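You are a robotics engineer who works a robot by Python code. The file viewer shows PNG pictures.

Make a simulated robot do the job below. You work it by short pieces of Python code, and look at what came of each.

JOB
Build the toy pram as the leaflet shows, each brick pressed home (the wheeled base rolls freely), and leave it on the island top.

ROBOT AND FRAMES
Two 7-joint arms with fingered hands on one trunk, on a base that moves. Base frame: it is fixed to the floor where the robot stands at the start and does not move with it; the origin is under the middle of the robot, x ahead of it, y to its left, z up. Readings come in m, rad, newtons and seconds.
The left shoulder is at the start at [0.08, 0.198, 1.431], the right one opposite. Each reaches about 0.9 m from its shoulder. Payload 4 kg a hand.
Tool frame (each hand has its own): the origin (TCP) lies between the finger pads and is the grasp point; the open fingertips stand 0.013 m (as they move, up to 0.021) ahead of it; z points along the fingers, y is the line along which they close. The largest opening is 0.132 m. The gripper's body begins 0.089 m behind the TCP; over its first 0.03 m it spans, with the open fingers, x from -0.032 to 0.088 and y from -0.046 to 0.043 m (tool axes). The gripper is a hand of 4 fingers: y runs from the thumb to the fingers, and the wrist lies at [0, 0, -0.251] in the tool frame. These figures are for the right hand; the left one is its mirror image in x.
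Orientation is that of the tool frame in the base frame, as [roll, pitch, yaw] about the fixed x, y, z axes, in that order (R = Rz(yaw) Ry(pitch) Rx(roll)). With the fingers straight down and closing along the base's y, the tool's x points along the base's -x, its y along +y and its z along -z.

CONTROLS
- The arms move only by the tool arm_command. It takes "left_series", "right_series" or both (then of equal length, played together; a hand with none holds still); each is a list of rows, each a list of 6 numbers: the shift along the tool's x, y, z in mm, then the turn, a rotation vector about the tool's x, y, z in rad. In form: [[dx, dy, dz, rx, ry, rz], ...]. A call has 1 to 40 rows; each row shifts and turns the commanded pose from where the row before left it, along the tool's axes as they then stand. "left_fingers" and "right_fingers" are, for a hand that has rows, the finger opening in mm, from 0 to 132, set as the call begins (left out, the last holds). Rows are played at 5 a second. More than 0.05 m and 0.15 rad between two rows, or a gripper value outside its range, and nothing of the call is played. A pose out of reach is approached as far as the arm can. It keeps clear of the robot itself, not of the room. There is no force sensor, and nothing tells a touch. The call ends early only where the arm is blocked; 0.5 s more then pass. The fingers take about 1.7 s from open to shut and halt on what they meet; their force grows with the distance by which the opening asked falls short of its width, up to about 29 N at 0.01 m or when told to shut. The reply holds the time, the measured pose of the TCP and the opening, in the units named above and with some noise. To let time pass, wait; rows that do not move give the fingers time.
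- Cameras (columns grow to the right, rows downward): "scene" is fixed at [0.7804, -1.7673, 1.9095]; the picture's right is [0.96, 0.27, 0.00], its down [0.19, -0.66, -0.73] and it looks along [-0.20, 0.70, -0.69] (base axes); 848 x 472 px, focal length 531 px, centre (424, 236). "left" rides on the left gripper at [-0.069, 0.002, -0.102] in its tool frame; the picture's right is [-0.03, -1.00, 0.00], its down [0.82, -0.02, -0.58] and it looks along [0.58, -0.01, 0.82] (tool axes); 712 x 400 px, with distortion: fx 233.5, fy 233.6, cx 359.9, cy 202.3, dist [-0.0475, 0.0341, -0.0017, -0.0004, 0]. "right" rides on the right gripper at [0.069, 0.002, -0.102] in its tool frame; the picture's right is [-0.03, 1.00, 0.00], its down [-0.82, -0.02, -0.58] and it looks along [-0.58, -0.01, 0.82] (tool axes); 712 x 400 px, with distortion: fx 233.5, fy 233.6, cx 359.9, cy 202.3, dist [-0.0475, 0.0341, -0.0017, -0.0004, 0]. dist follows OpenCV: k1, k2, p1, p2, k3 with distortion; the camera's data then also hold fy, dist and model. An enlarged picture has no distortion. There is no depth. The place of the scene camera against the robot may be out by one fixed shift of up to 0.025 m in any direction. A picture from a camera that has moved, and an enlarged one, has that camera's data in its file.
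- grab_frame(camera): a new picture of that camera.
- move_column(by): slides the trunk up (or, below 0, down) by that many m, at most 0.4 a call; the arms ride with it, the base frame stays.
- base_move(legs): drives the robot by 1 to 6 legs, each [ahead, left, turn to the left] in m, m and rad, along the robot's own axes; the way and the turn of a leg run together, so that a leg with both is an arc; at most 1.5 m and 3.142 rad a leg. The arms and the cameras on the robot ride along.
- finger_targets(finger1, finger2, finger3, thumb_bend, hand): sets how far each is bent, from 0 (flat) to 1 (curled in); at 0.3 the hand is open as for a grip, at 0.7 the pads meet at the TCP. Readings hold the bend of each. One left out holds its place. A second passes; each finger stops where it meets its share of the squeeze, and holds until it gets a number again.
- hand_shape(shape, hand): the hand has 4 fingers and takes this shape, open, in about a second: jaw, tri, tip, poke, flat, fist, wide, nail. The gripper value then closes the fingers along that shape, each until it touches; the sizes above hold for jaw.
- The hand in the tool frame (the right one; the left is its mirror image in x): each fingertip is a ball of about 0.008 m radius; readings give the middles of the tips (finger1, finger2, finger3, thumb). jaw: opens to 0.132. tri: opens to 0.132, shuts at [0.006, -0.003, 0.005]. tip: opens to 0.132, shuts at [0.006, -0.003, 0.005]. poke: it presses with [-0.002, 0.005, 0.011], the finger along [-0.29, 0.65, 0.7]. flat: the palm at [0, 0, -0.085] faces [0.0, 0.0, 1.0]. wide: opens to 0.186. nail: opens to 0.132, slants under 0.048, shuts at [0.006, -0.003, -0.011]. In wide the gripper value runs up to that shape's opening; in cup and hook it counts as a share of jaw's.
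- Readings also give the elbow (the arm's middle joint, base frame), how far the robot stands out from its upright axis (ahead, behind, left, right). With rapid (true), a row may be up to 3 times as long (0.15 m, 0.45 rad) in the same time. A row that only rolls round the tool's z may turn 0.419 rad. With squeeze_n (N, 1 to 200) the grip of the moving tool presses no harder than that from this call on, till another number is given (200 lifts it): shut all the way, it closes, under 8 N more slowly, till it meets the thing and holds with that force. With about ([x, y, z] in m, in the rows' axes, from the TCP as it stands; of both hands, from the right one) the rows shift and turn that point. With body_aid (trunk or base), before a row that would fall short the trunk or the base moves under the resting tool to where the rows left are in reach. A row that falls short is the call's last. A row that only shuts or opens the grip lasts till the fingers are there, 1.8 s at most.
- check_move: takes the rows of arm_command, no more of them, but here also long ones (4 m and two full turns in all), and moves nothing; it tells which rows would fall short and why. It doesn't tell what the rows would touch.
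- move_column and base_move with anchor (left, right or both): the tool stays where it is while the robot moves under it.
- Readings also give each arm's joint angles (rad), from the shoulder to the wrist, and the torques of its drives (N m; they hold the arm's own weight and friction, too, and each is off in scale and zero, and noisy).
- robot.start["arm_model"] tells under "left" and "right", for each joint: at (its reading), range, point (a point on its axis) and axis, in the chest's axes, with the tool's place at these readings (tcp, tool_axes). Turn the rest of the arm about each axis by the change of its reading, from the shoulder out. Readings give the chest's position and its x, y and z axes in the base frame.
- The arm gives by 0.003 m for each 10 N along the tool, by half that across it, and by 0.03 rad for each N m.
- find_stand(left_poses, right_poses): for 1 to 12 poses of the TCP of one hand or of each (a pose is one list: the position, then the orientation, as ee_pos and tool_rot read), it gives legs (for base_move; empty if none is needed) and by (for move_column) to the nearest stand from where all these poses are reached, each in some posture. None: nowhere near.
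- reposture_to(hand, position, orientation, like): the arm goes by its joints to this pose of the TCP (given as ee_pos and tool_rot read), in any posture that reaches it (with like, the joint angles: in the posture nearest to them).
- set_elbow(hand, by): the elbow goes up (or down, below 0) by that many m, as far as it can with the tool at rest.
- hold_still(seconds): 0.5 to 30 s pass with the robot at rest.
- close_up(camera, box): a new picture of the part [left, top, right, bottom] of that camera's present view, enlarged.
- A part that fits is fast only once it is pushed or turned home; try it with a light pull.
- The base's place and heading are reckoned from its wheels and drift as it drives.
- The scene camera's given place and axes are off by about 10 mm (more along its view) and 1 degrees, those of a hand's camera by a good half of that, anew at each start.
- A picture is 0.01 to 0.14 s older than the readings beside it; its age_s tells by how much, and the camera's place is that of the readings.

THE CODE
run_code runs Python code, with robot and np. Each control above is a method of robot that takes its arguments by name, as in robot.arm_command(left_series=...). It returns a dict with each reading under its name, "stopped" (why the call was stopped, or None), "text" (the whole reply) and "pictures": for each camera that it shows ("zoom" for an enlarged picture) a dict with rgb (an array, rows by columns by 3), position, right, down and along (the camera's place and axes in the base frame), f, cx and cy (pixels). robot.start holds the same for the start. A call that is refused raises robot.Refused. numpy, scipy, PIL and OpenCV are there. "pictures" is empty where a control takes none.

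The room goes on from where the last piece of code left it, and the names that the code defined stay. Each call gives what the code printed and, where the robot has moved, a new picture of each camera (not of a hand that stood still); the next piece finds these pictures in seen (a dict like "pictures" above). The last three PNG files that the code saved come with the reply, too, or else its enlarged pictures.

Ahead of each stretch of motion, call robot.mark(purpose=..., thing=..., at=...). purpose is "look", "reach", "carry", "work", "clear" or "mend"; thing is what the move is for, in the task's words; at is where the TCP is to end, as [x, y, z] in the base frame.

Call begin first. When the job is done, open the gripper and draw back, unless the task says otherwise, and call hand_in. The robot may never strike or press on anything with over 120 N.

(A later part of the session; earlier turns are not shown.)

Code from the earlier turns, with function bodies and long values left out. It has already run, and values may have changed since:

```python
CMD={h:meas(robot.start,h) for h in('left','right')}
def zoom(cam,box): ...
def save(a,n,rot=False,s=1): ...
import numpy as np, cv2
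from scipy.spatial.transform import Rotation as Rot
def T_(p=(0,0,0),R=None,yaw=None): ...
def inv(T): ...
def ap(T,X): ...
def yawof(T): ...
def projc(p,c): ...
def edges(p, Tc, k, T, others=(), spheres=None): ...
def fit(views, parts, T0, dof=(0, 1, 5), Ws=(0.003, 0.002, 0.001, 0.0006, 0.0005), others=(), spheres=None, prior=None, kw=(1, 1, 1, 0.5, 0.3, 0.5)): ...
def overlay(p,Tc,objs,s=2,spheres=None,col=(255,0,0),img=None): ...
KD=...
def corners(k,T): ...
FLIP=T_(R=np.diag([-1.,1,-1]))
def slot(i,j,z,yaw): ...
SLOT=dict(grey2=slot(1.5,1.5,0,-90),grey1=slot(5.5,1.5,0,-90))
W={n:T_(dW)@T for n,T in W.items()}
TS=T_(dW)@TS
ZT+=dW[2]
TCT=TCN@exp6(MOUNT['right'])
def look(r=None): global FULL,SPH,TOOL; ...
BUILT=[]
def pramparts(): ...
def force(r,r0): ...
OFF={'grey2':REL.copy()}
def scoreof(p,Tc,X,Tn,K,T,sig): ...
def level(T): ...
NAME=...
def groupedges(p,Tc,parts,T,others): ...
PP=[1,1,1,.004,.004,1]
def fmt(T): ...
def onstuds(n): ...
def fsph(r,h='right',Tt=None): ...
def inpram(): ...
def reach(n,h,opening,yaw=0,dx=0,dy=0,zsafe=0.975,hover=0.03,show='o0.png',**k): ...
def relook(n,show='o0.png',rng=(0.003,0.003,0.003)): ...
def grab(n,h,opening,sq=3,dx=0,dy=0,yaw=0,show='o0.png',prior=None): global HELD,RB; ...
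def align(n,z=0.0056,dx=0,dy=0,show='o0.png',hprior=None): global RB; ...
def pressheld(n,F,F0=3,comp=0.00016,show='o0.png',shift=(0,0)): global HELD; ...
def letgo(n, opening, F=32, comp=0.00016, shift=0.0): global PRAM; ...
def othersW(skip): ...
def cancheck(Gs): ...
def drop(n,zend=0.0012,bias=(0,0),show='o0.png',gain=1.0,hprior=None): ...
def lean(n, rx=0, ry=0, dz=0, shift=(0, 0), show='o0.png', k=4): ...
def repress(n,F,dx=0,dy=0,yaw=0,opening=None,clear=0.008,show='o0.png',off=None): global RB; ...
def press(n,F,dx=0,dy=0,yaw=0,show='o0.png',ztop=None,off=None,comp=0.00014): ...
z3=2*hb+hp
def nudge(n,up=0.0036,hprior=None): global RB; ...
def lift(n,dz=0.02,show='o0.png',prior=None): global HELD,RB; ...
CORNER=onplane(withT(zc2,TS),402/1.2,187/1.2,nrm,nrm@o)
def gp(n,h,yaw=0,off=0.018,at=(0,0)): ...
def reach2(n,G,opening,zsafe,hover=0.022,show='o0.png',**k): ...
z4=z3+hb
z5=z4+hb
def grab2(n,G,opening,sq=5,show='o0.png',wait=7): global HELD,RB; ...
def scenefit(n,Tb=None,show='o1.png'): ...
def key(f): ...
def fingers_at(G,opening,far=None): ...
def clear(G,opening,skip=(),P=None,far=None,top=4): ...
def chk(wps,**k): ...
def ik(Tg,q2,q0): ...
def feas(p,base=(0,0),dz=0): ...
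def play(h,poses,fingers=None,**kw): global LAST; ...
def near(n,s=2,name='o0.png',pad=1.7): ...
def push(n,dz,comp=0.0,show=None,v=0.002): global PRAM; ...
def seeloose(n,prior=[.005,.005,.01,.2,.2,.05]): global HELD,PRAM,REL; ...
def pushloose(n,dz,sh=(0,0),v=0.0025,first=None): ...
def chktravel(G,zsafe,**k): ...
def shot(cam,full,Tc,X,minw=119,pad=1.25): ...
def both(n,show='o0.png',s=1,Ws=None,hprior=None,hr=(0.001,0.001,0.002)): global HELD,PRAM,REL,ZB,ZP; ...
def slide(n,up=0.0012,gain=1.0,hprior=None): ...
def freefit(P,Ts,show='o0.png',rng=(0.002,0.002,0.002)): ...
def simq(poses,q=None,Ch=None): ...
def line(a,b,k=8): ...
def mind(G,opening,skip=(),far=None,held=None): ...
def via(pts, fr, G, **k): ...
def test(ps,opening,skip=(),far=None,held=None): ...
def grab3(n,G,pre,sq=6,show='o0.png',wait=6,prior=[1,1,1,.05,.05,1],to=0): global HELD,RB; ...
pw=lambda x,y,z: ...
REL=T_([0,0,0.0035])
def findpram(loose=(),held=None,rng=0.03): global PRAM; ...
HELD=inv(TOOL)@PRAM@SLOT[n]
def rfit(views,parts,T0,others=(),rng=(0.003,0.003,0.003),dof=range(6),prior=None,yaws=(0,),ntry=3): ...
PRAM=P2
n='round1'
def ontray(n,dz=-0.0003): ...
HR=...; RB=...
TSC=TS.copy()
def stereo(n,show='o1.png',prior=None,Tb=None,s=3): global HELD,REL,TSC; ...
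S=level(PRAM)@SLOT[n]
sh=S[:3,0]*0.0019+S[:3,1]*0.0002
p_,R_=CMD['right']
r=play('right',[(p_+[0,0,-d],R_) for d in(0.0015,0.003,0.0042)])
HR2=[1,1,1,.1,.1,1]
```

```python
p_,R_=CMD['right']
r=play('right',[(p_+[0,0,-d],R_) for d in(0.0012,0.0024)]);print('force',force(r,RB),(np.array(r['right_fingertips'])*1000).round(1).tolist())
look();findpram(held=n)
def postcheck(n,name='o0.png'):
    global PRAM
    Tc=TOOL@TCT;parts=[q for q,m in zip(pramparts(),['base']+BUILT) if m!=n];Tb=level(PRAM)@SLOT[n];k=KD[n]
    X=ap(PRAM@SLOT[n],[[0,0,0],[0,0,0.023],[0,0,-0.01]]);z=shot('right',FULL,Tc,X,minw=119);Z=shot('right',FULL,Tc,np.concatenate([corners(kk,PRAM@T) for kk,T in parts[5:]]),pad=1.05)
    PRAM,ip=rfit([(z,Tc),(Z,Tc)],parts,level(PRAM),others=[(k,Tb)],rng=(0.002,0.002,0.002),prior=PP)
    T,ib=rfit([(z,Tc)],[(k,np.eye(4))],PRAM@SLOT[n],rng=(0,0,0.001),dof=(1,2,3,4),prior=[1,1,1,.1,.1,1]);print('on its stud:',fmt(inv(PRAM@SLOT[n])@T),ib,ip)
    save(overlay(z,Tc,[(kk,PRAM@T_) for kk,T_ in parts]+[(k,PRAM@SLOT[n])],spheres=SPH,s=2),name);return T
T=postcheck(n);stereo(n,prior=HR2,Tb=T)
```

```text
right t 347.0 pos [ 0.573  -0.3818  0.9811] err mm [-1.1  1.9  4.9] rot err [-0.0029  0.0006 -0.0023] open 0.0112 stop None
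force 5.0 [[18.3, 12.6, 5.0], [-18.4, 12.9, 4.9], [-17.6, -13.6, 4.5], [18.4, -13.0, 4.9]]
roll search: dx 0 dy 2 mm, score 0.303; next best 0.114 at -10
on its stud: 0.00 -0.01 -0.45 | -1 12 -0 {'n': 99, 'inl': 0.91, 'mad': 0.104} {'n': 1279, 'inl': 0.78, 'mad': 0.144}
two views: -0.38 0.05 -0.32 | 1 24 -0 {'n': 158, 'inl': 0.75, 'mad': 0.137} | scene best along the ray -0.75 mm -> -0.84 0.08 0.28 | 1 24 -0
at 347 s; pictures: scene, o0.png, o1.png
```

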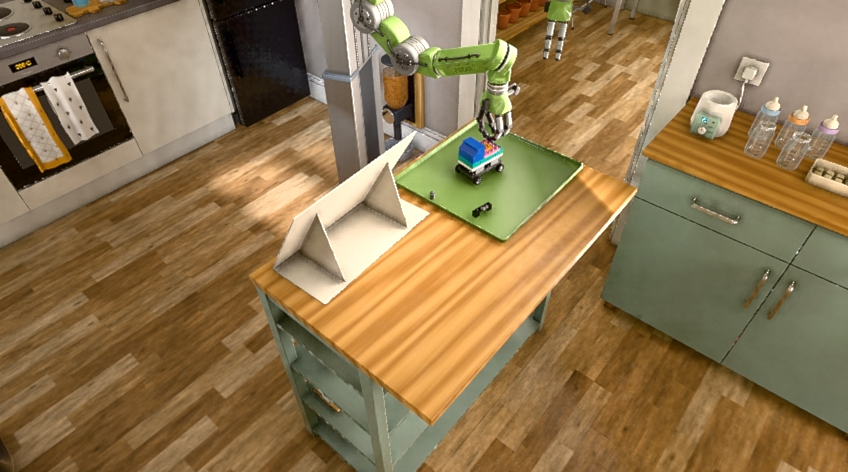

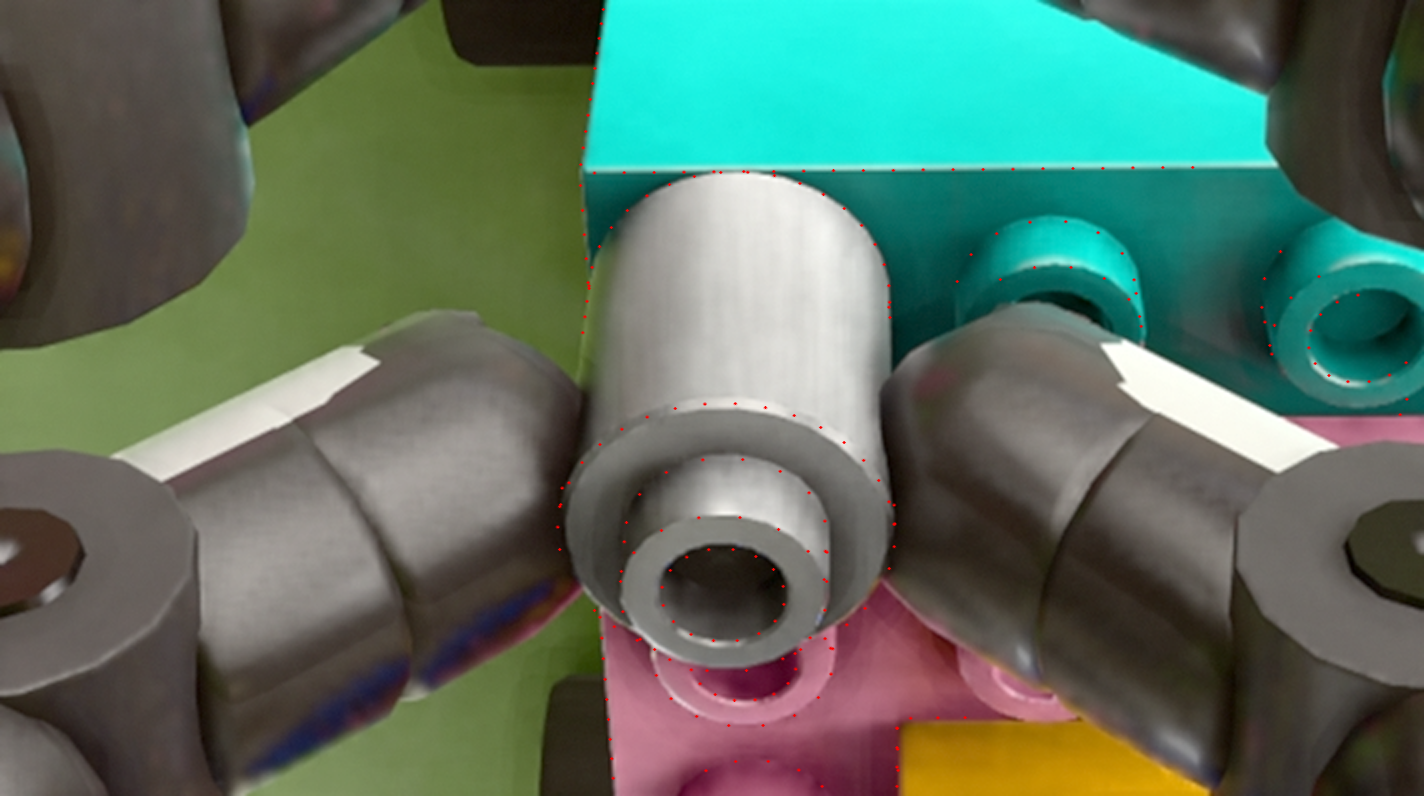

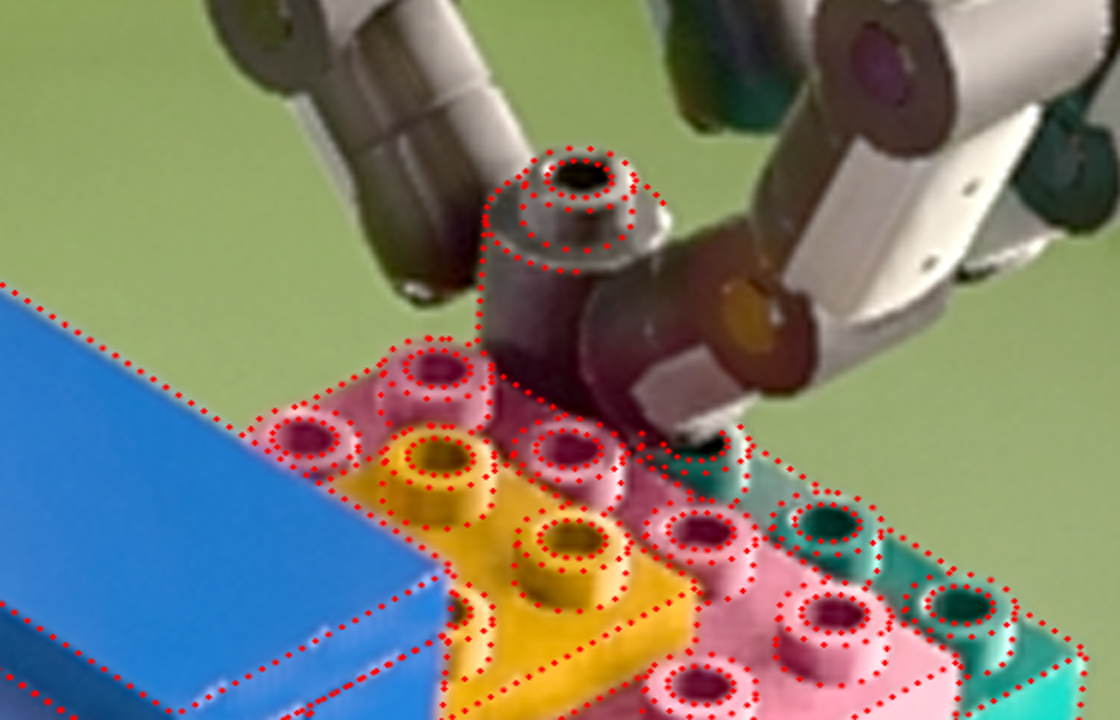

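```python
robot.mark(purpose='clear',thing=NAME[n],at=(TOOL[:3,3]+[0,0,0.03]).tolist())
p_,R_=CMD['right'];r=play('right',[(p_+[0,0,0.002],R_)]);r=play('right',[CMD['right']],fingers=24,squeeze_n=8)
BUILT.append(n);OFF[n]=np.eye(4);look();findpram();T=postcheck(n)
n='round2';W[n]=T_([*W[n][:2,3],ZT],yaw=np.radians(-116));SLOT[n]=slot(7,0,z3,180)
def gpt(n,h,tilt,at=(0,0)):return W[n]@T_([at[0],at[1],h],Rot.from_rotvec([0,-tilt,0]).as_matrix())@T_([-0.018,0,0.005])@FLIP
G=gpt(n,0.0158,0.07);print(G[:3,3],np.degrees(yawof(G@FLIP)));clear(G,24,[n]);w=ap(G,[0,0,-0.251]);print('wrist to corner',np.linalg.norm(w-CORNER),'near tips z',(ap(G,[[0.018,0.02,0.005]])[0,2]-ZT))
a=TOOL[:3,3];Gh=T_([0,0,0.028])@G;Pl=level(PRAM);print(ap(inv(Pl),G[:3,3]),ap(inv(Pl),a))
ps=via([a+[0,0,0.05],pw(-95,4,1.036),Gh[:3,3]+[0.004,0.006,0.014]],[0.0,0.6,1.0],Gh,blend=[0.024,0.035,0.01],vstart=0.008,v=0.042)
print(simq(ps)[::2].round(2));ok=test(ps,24,[n])
```

```text
right t 347.5 pos [ 0.573  -0.3816  0.9808] err mm [-1.1  2.1  2.6] rot err [-0.0038  0.0012 -0.0023] open 0.0115 stop None
right t 348.5 pos [ 0.5732 -0.3823  0.9808] err mm [-0.9  1.4  2.6] rot err [-0.0018  0.0023 -0.0023] open 0.0255 stop None
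roll search: dx 1 dy 0 mm, score 0.328; next best 0.130 at -5
on its stud: 0.00 0.03 -0.39 | 1 14 -0 {'n': 123, 'inl': 0.98, 'mad': 0.075} {'n': 1491, 'inl': 0.73, 'mad': 0.14}
[ 0.45527425 -0.60437012  0.90530838] -116.00000000000001
clearance [(15.7, 'slope'), (20.6, 'b12'), (22.2, 'b13b'), (24.2, 'b13a')] | wrist u v z 0.661 -0.352 1.156
wrist to corner 0.0935008709775307 near tips z 0.013282057495848876
[-0.17590237 -0.00150244 -0.0118369 ] [0.07355467 0.02365856 0.06330579]
[[ 0.27 -0.14  0.9   1.17  2.15  2.52  2.46]
 [ 0.37 -0.22  1.11  1.1   2.03  2.65  2.23]
 [ 0.56 -0.25  1.17  1.06  2.04  2.61  2.03]
 [ 0.72 -0.19  1.04  1.06  2.15  2.44  1.96]
 [ 0.81 -0.11  0.85  1.04  2.3   2.2   2.  ]]
[(4, 'round1'), (27, 'round1'), (25, 'tile'), (12, 'tile'), (13, 'tile'), (12, 'slope'), (26, 'slope'), (48, 'slope'), (32, 'slope'), (26, 'slope')]
10 rows: every row is in reach
at 349 s; pictures: scene, right, o0.png
```

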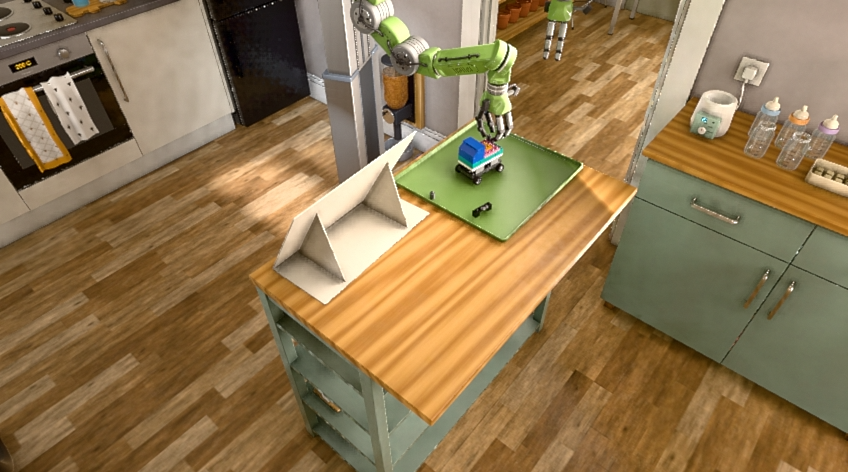

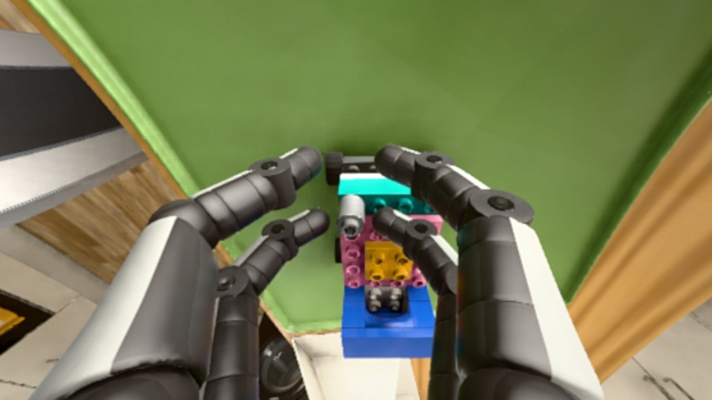

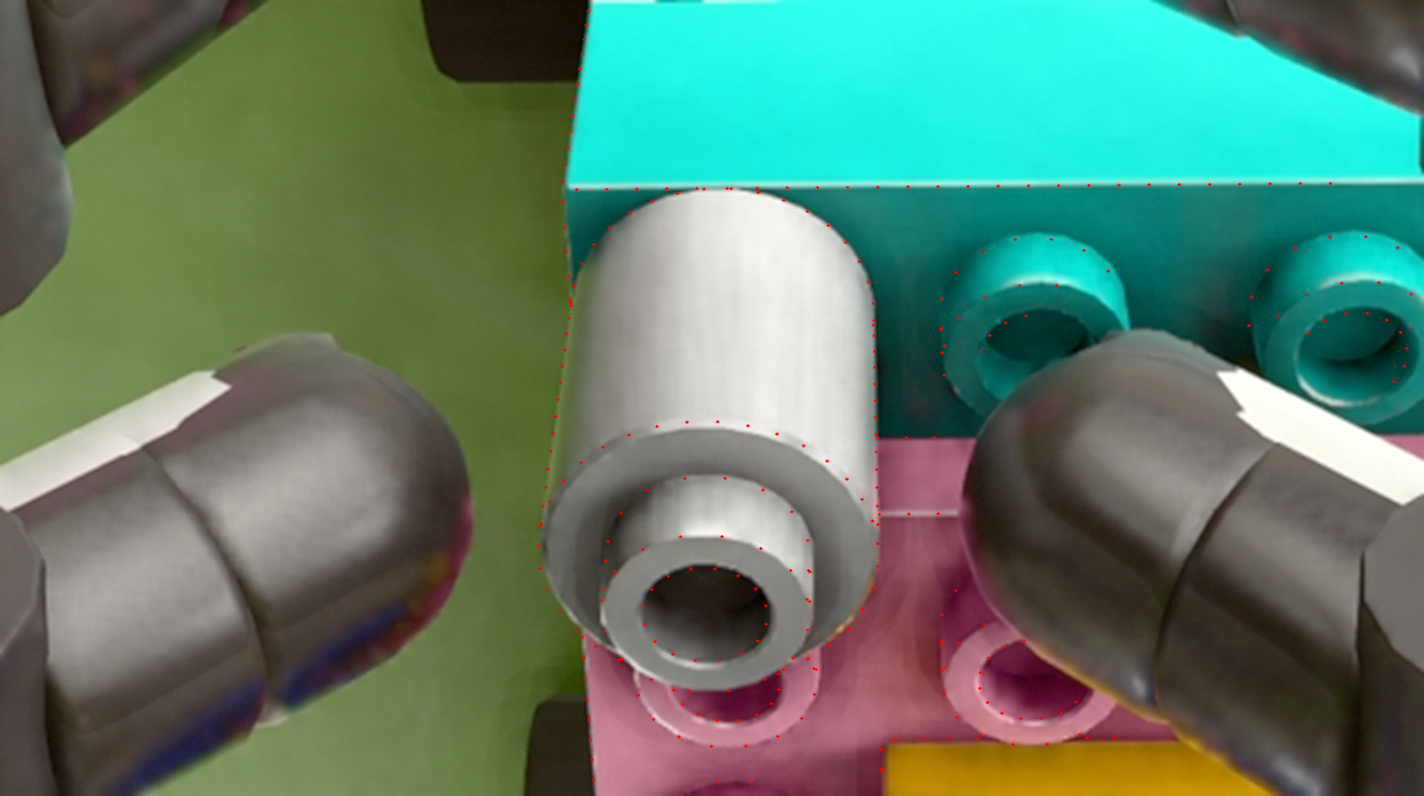

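```python
ps=via([a+[0,0,0.056],pw(-100,4,1.039),Gh[:3,3]+[0.004,0.006,0.014]],[0.0,0.6,1.0],Gh,blend=[0.024,0.035,0.01],vstart=0.008,v=0.036)
if test(ps,24,[n]):
    robot.mark(purpose='reach',thing=NAME[n],at=G[:3,3].tolist())
    r=play('right',ps);print(r['right_joint angles'])
    look();T=relook(n,rng=(0.004,0.004,0.003));print(T[2,3]-ZT)
    zc=zoom('scene',[340,40,560,210]);save(zc,'o1.png',s=1.5)
```

```text
[(3, 'round1'), (24, 'round1'), (38, 'round1'), (19, 'tile'), (17, 'tile'), (17, 'tile'), (17, 'slope'), (22, 'slope'), (34, 'slope'), (48, 'slope'), (31, 'slope'), (26, 'slope')]
12 rows: every row is in reach

right t 351.5 pos [ 0.4547 -0.6051  0.9342] err mm [-1.3 -0.3  2.7] rot err [-0.002  -0.0025  0.    ] open 0.0248 stop None
[0.829, -0.136, 0.894, 0.988, 2.342, 2.126, 2.023]
round2 shift 1.58 -0.98 -0.63 | 0 0 0 {'n': 128, 'inl': 0.98, 'mad': 0.068} in tool [-16.   -1.2  50.6]
-0.0006292182896423526
at 351 s; pictures: scene, right, o0.png, o1.png
```

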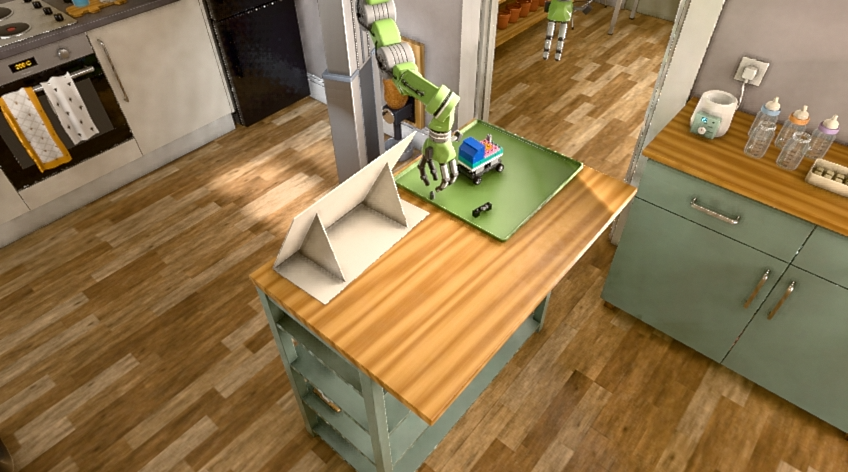

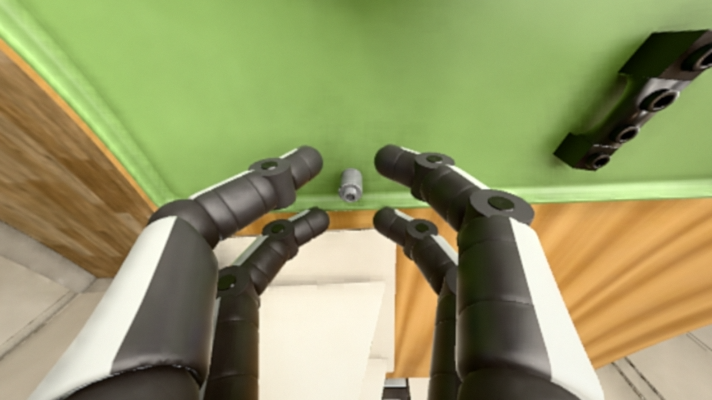

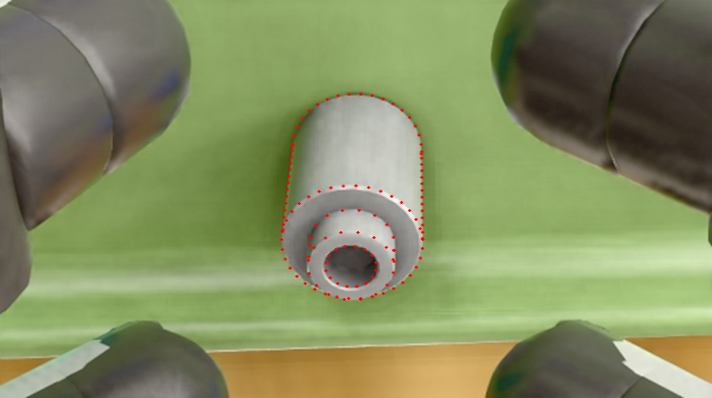

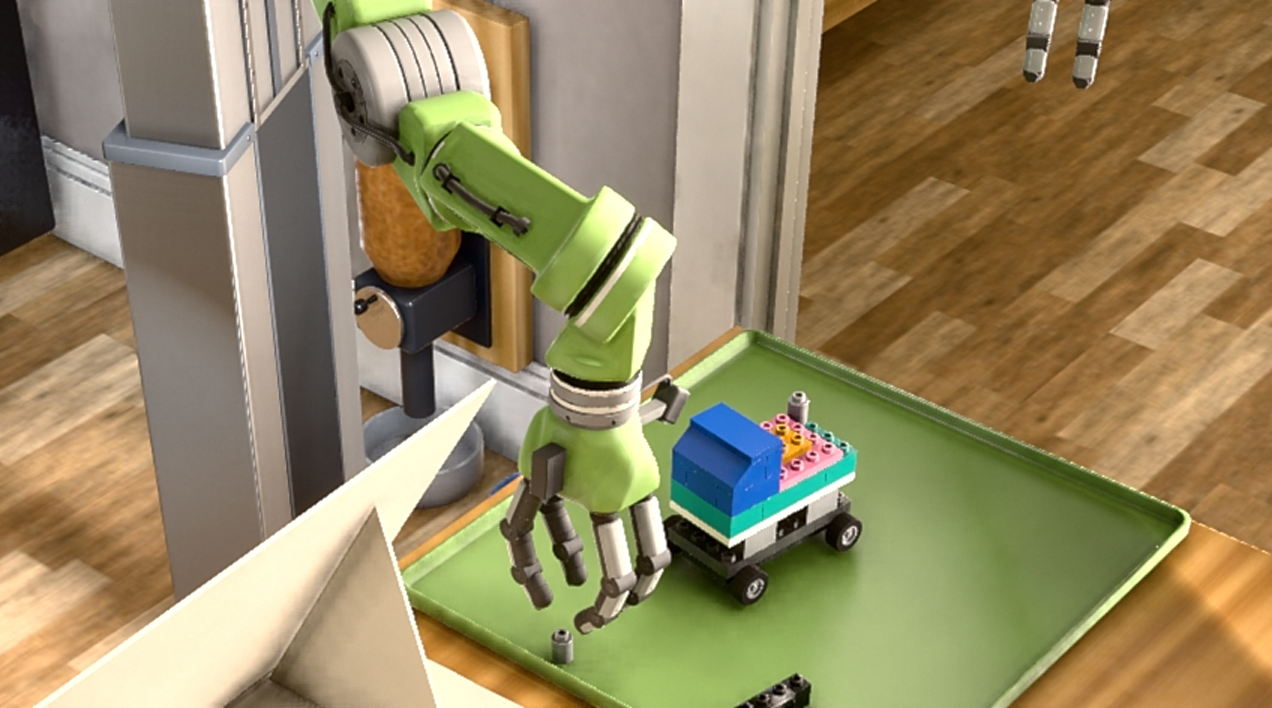

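```python
import inspect
print(n,W.keys(),fmt(W[n]),fmt(TOOL),fmt(PRAM),HR,HR2,z3,z4,z5)
```

```text
round2 dict_keys(['base', 'round2', 'karch']) 445.68 -621.81 885.15 | -0 -0 -2025 455.38 -604.75 934.50 | 2630 1644 -95 551.78 -457.30 917.15 | 2 -0 982 [1, 1, 1, 0.05, 0.05, 1] [1, 1, 1, 0.1, 0.1, 1] 0.0448 0.064 0.0832
at 351 s; pictures: none, as the robot has not moved
```

```python
n='round2';ontray(n)
G=gpt(n,0.0158,0.07,at=(0,0.0004));print(fmt(G),G[:3,3],TOOL[:3,3]);clear(G,21,skip=[n])
robot.mark(purpose='reach',thing=NAME[n],at=G[:3,3].tolist())
grab3(n,G,21,sq=3,wait=3,to=11,prior=[1,1,1,.03,.03,1])
```

```text
454.18 -605.33 905.01 | 2632 1644 -92 [ 0.45417831 -0.60532853  0.90500838] [ 0.45537869 -0.60475051  0.9345023 ]
clearance [(17.1, 'slope'), (21.7, 'b12'), (23.4, 'b13b'), (25.3, 'b13a')] | wrist u v z 0.661 -0.353 1.155
right t 352.5 pos [ 0.4543 -0.606   0.9054] err mm [-0.4 -0.7  3.4] rot err [-0.0042 -0.0014 -0.0001] open 0.0206 stop None
tips [[18.0, 17.9, 5.3], [-18.0, 18.2, 4.9], [-17.8, -17.9, 4.8], [17.8, -18.9, 4.8]]
right t 354.3 pos [ 0.4542 -0.6061  0.9056] err mm [-0.5 -0.8  3.6] rot err [-0.0056  0.0004 -0.0011] open 0.0145 stop None
force 0.1 tips [[18.9, 11.1, 3.4], [-17.5, 13.6, 4.7], [-17.5, -14.1, 4.4], [17.1, -12.1, 4.3]]
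held -16.75 -0.18 20.33 | 1 64 1 {'n': 99, 'inl': 0.91, 'mad': 0.085}
at 354 s; pictures: scene, right, o0.png
```

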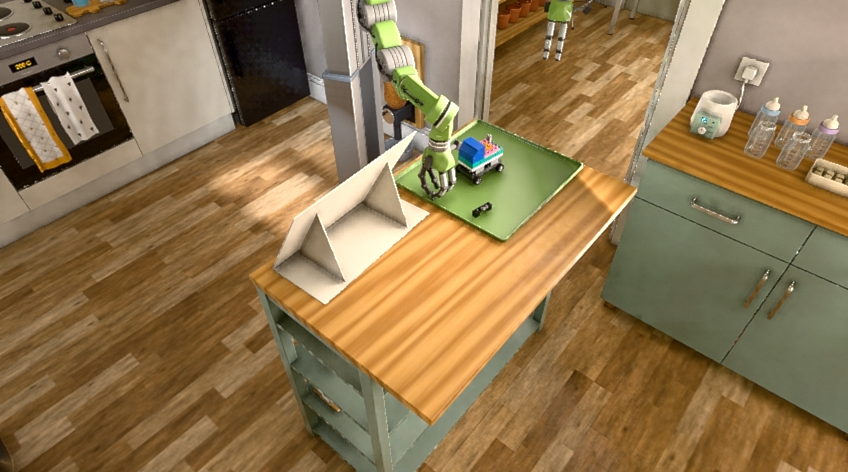

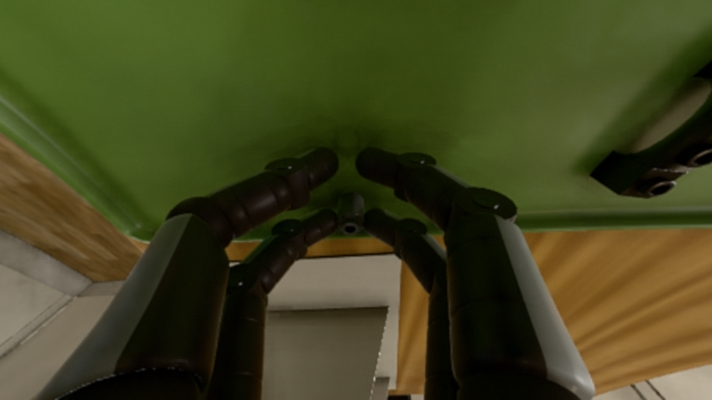

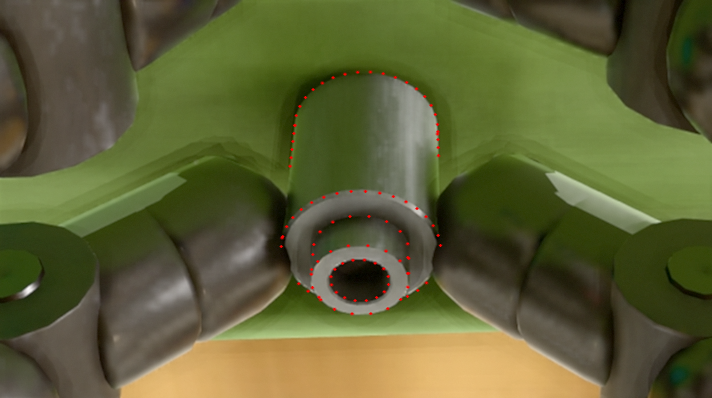

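```python
ok=lift(n,0.016,prior=[1,1,1,.05,.05,1])
Pl=level(PRAM);G=Pl@SLOT[n]@T_([-0.003,0,0.0125])@inv(HELD)
print(G[:3,3],Rot.from_matrix(G[:3,:3]).as_euler('xyz',degrees=True),TOOL[:3,3],Rot.from_matrix(TOOL[:3,:3]).as_euler('xyz',degrees=True))
print(ap(inv(Pl),TOOL[:3,3])*1000,ap(inv(Pl),G[:3,3])*1000, ap(inv(Pl),(TOOL@HELD)[:3,3])*1000)
for m in BUILT: print(m,fmt(SLOT[m]))
```

```text
right t 355.3 pos [ 0.4537 -0.6048  0.9219] err mm [-1.   0.5  3.9] rot err [-0.0056  0.0004 -0.0011] open 0.0144 stop None
tips [[18.9, 11.1, 3.4], [-17.5, 13.6, 4.7], [-17.5, -14.1, 4.4], [17.1, -12.1, 4.3]]
POOR FIT
held True scores 0.53 / on the tray 0.15
held -17.31 -0.17 21.06 | -4 73 1 {'n': 94, 'inl': 0.98, 'mad': 0.104}
[ 0.61517273 -0.40608494  0.99417884] [-179.75055474    4.1910021    56.29590508] [ 0.45419882 -0.6055804   0.92141774] [179.97689694   4.26152618  63.98689522]
[-177.5062024    -1.28098221    4.27246697] [ 77.80532104 -24.23875922  77.03357111] [-196.18493069   -3.66362073  -15.43892763]
grey2 -32.00 0.00 0.00 | 0 0 -1571
grey1 32.00 0.00 0.00 | 0 0 -1571
w44a -32.00 0.00 19.20 | 0 0 -1571
w44b 32.00 0.00 19.20 | 0 0 -1571
teal2 0.00 -16.00 25.60 | 0 0 3142
teal1 0.00 16.00 25.60 | 0 0 3142
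teal4 -48.00 0.00 25.60 | 0 0 -1571
teal3 48.00 0.00 25.60 | 0 0 -1571
pink 16.00 0.00 44.80 | 0 0 -1571
w22 -32.00 0.00 44.80 | 0 0 -1571
b13a -40.00 24.00 44.80 | 0 0 0
b12 -56.00 0.00 44.80 | 0 0 -1571
b13b -40.00 -24.00 44.80 | 0 0 3142
slope -48.00 0.00 64.00 | 0 0 -1571
barch -24.00 0.00 64.00 | 0 0 -1571
orange 16.00 0.00 51.20 | 0 0 0
tile -32.00 0.00 83.20 | 0 0 -1571
round1 56.00 24.00 44.80 | 0 0 3142
at 355 s; pictures: scene, right, o0.png
```

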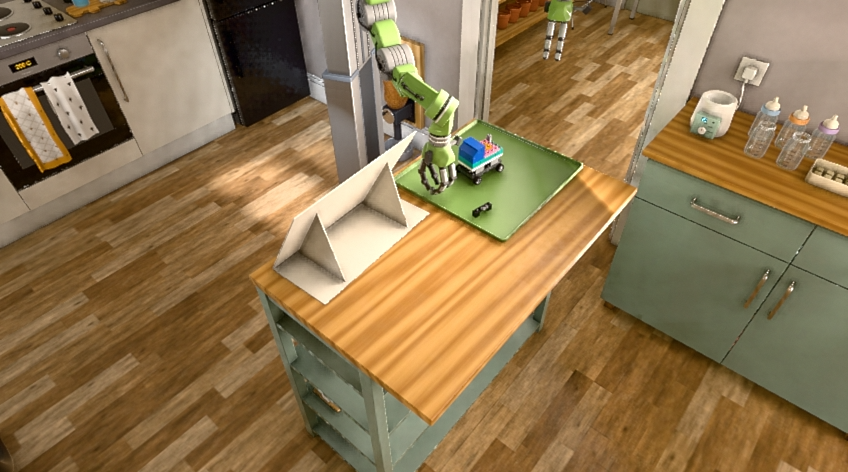

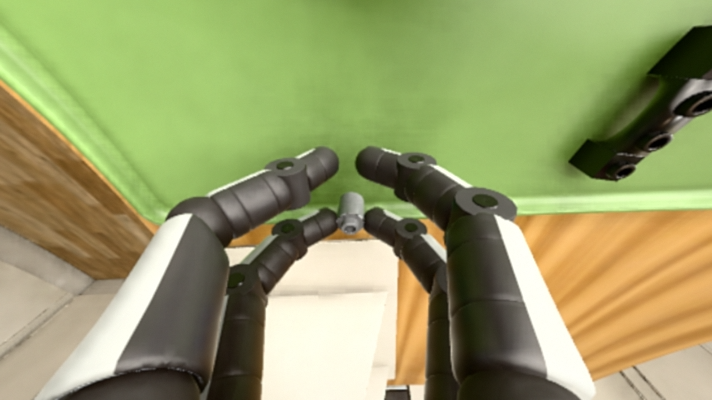

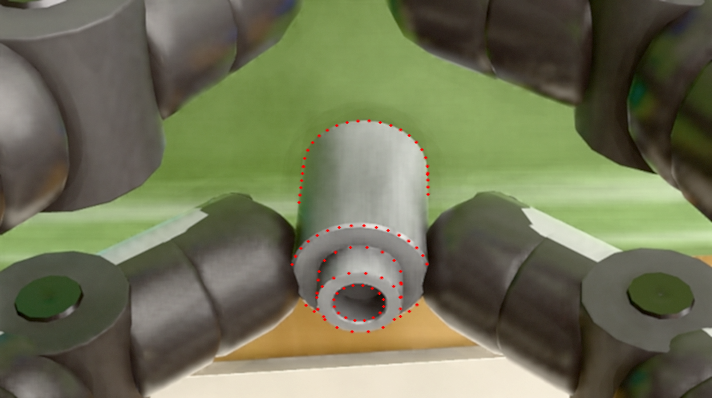

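```python
ps=via([pw(-160,-6,Pl[2,3]+0.127),pw(70,-24,Pl[2,3]+0.127)],[0.2,0.95],G,blend=[0.06,0.03])
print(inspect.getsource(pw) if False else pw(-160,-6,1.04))
test(ps,12,skip=[n],held=n);q=simq(ps);print(q[:,1].round(2));print(q[-1].round(2))
print((ap(inv(Pl),np.array([p for p,R in ps]))*1000).round(0).tolist())
```

```text
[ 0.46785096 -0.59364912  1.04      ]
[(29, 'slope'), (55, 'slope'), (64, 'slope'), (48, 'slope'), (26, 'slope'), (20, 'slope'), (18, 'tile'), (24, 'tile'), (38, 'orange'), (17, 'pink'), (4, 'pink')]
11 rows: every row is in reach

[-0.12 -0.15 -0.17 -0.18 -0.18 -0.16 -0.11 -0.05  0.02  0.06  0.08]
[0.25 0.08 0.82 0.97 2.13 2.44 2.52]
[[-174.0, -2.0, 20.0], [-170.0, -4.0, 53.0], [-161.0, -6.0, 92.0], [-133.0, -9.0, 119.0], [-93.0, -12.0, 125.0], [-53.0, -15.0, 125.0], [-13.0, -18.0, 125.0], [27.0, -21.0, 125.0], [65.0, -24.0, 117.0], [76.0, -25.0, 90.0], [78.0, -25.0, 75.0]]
at 355 s; pictures: scene
```

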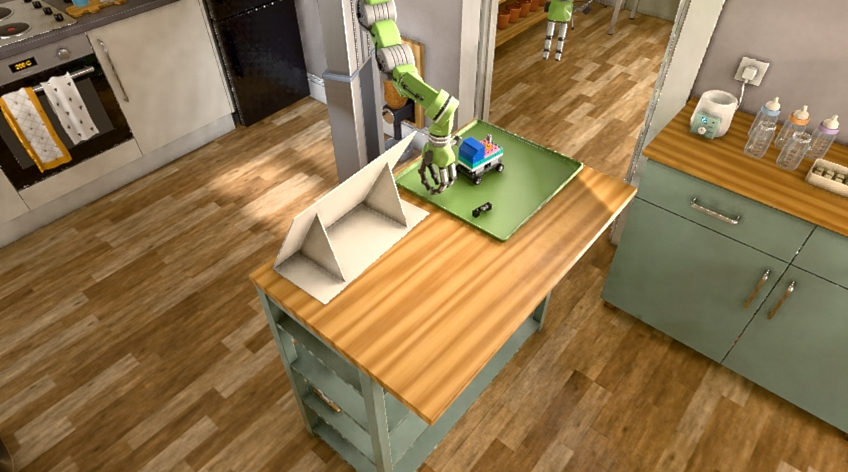

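```python
robot.mark(purpose='carry',thing=NAME[n],at=(Pl@SLOT[n]@inv(HELD))[:3,3].tolist())
r=play('right',ps);RB=r;print((np.array(r['right_fingertips'])*1000).round(1).tolist())
del W[n];look();findpram(held=n);both(n,hprior=HR);stereo(n,prior=HR)
```

```text
right t 357.9 pos [ 0.6164 -0.4074  0.994 ] err mm [ 0.5 -0.9  1.6] rot err [-0.0061  0.0002  0.0035] open 0.0144 stop None
[[18.9, 11.1, 3.4], [-17.5, 13.6, 4.7], [-17.5, -14.1, 4.4], [17.1, -12.1, 4.3]]
roll search: dx -3 dy 0 mm, score 0.346; next best 0.247 at 3
pram shift 2.37 -0.96 0.71 | -0 -2 0 {'n': 1995, 'inl': 0.84, 'mad': 0.117}
held -17.30 -0.15 21.43 | -1 85 1 {'n': 94, 'inl': 0.97, 'mad': 0.096}
round2 from its seat: -3.26 0.15 11.68 | -4 1 4
two views: -3.40 0.14 11.80 | -7 2 4 {'n': 193, 'inl': 0.58, 'mad': 0.18} | scene best along the ray -1.75 mm -> -4.58 0.22 13.10 | -7 2 4
at 358 s; pictures: scene, right, o0.png, o1.png
```

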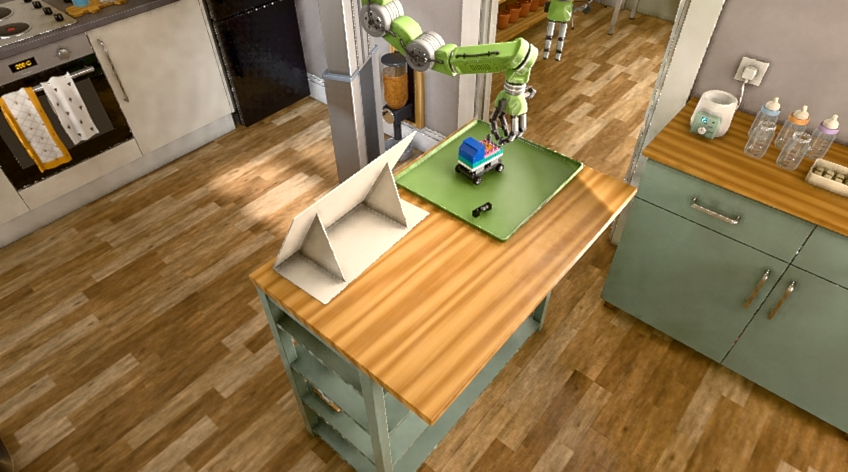

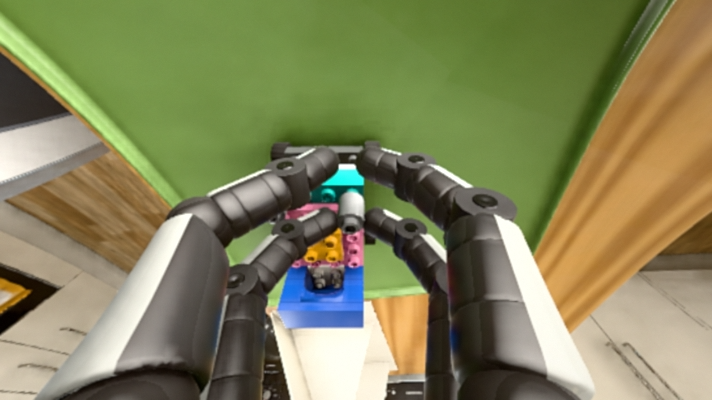

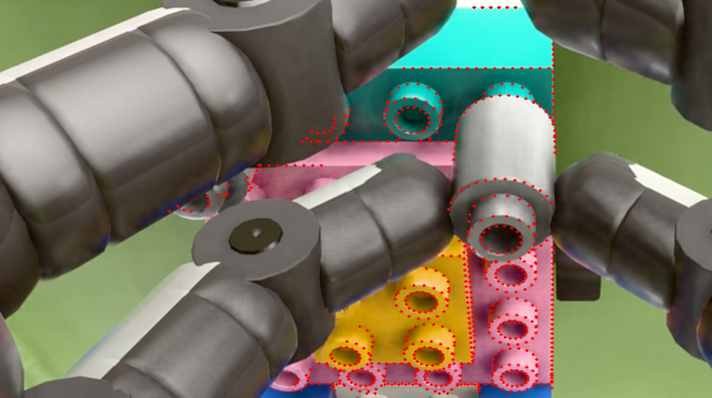

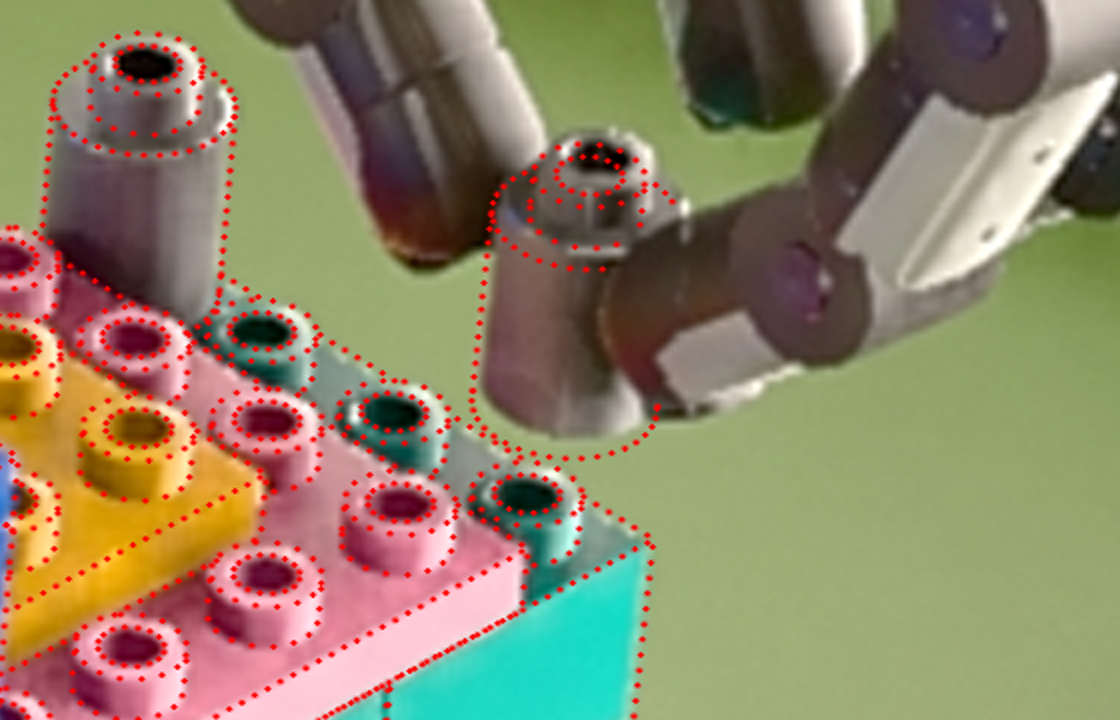

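```python
align(n,z=0.0052,dx=-0.0006,hprior=HR);stereo(n,prior=HR)
```

```text
right t 358.9 pos [ 0.6124 -0.409   0.9871] err mm [-1.8 -0.4  1.4] rot err [-0.007   0.0012 -0.0033] open 0.0144 stop None
pram shift 0.40 0.87 -0.24 | -1 -3 -0 {'n': 1993, 'inl': 0.81, 'mad': 0.129}
held -17.20 -0.18 21.29 | 2 86 1 {'n': 94, 'inl': 0.96, 'mad': 0.106}
round2 from its seat: 0.37 -0.12 4.68 | -1 -1 -6
two views: -0.36 -0.04 5.59 | -4 -8 -6 {'n': 190, 'inl': 0.67, 'mad': 0.158} | scene best along the ray -0.50 mm -> -0.70 -0.01 5.96 | -4 -8 -6
at 359 s; pictures: scene, right, o0.png, o1.png
```

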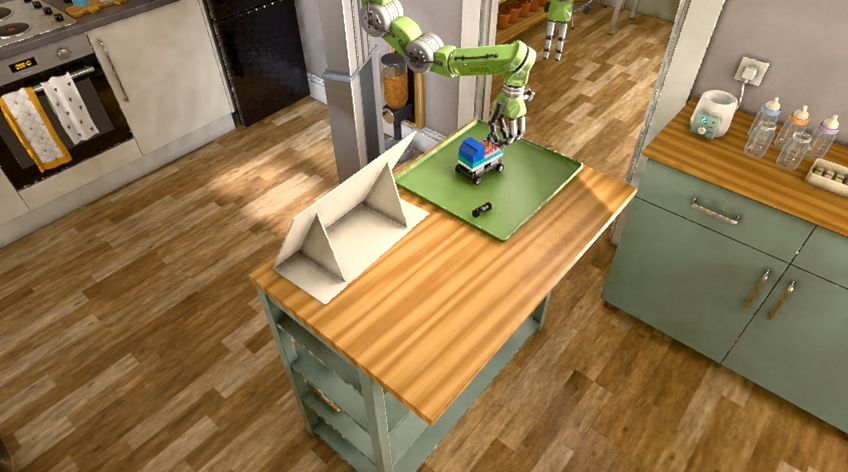

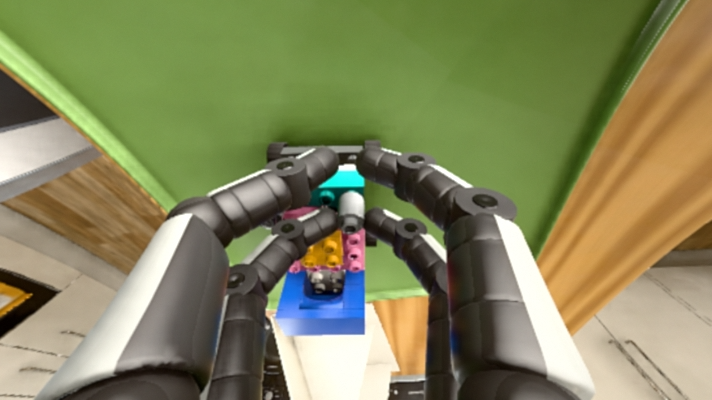

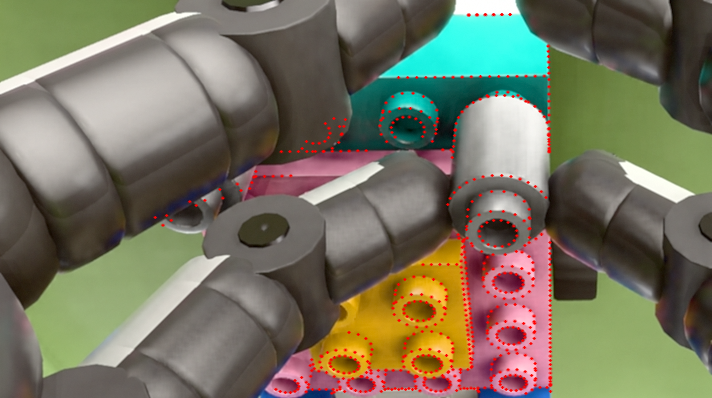

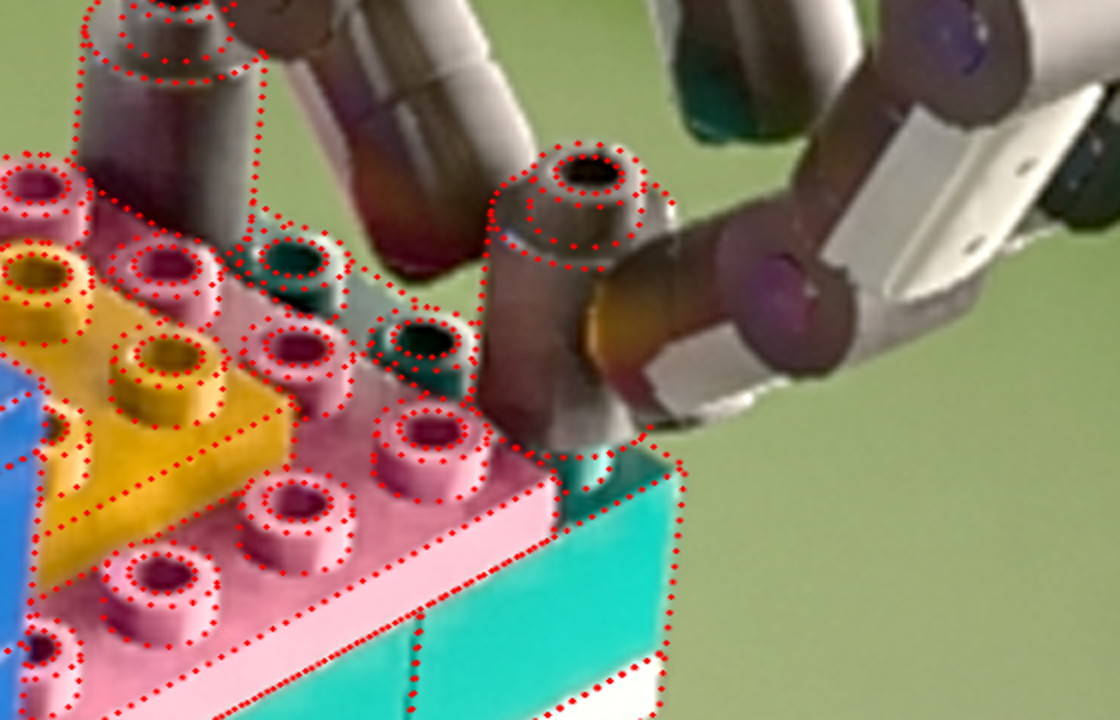

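```python
Pl=level(PRAM);p_,R_=CMD['right'];sh=-Pl[:3,0]*0.0007
r=play('right',[(p_+sh-[0,0,0.0006],R_),(p_+sh-[0,0,0.003],R_)]);print('force',force(r,RB))
look();both(n,hprior=HR);stereo(n,prior=HR)
```

```text
right t 359.7 pos [ 0.6132 -0.4095  0.9829] err mm [-0.6 -0.3  0.2] rot err [-0.007   0.0012 -0.0023] open 0.0144 stop None
force 1.4
pram shift -0.85 -0.94 -0.82 | -0 -2 1 {'n': 2027, 'inl': 0.8, 'mad': 0.12}
held -18.57 -0.19 22.38 | 4 54 0 {'n': 93, 'inl': 0.97, 'mad': 0.091}
round2 from its seat: 0.92 -0.29 1.46 | -2 -33 -5
two views: 0.85 -0.29 1.74 | 1 -41 -5 {'n': 175, 'inl': 0.64, 'mad': 0.14} | scene best along the ray -2.25 mm -> -0.67 -0.19 3.39 | 1 -41 -5
at 360 s; pictures: scene, o0.png, o1.png
```

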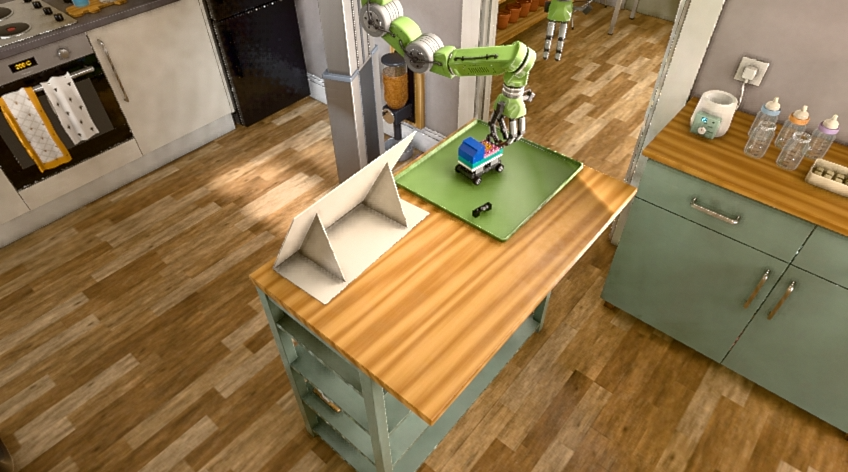

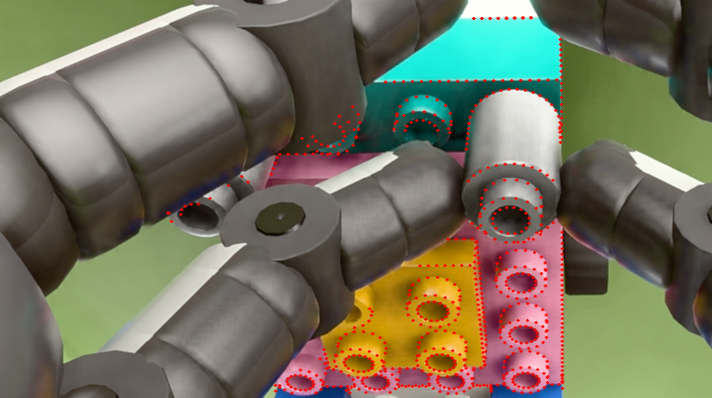

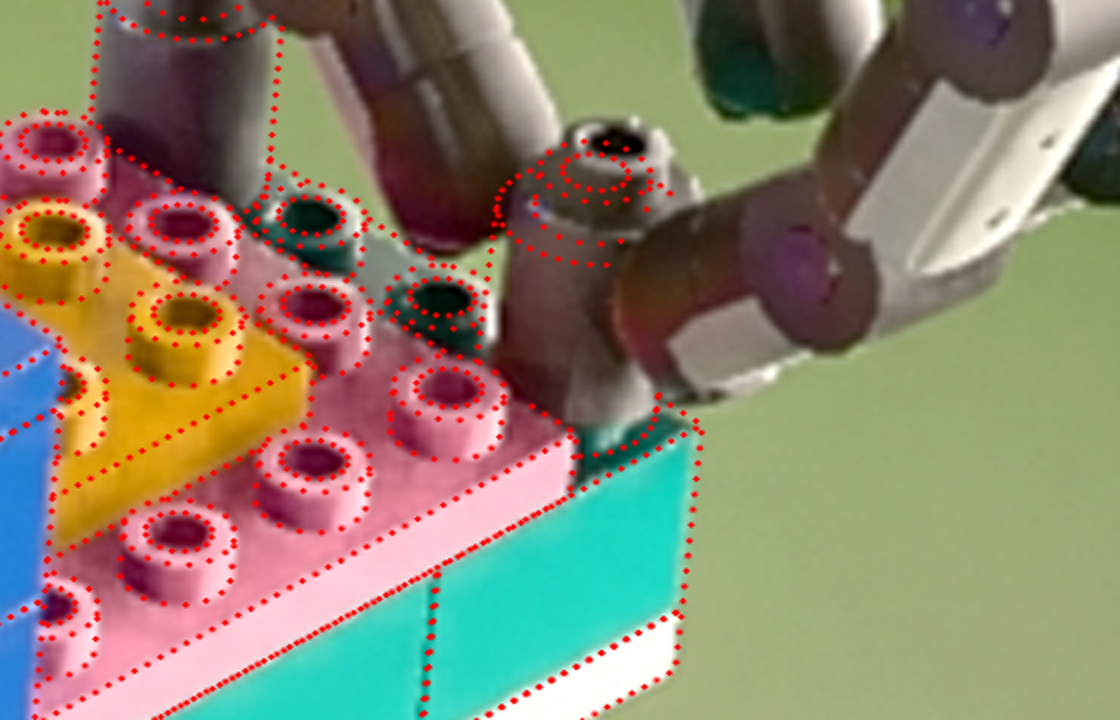

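```python
Tb=PRAM@SLOT[n]@T_([-0.0004,-0.0002,0.0034],Rot.from_rotvec([0,-0.041,0]).as_matrix())
stereo(n,prior=HR2,Tb=Tb);stereo(n,prior=HR2,show='o1.png')
near(n,name='o0.png',pad=1.3)
```

```text
two views: -0.40 -0.12 3.26 | 3 -56 0 {'n': 185, 'inl': 0.64, 'mad': 0.214} | scene best along the ray -1.00 mm -> -1.08 -0.07 3.99 | 3 -56 0
two views: -0.36 -0.13 3.25 | 1 -59 -0 {'n': 186, 'inl': 0.63, 'mad': 0.199} | scene best along the ray -1.00 mm -> -1.04 -0.09 3.98 | 1 -59 -0
at 360 s; pictures: o1.png, o0.png
```

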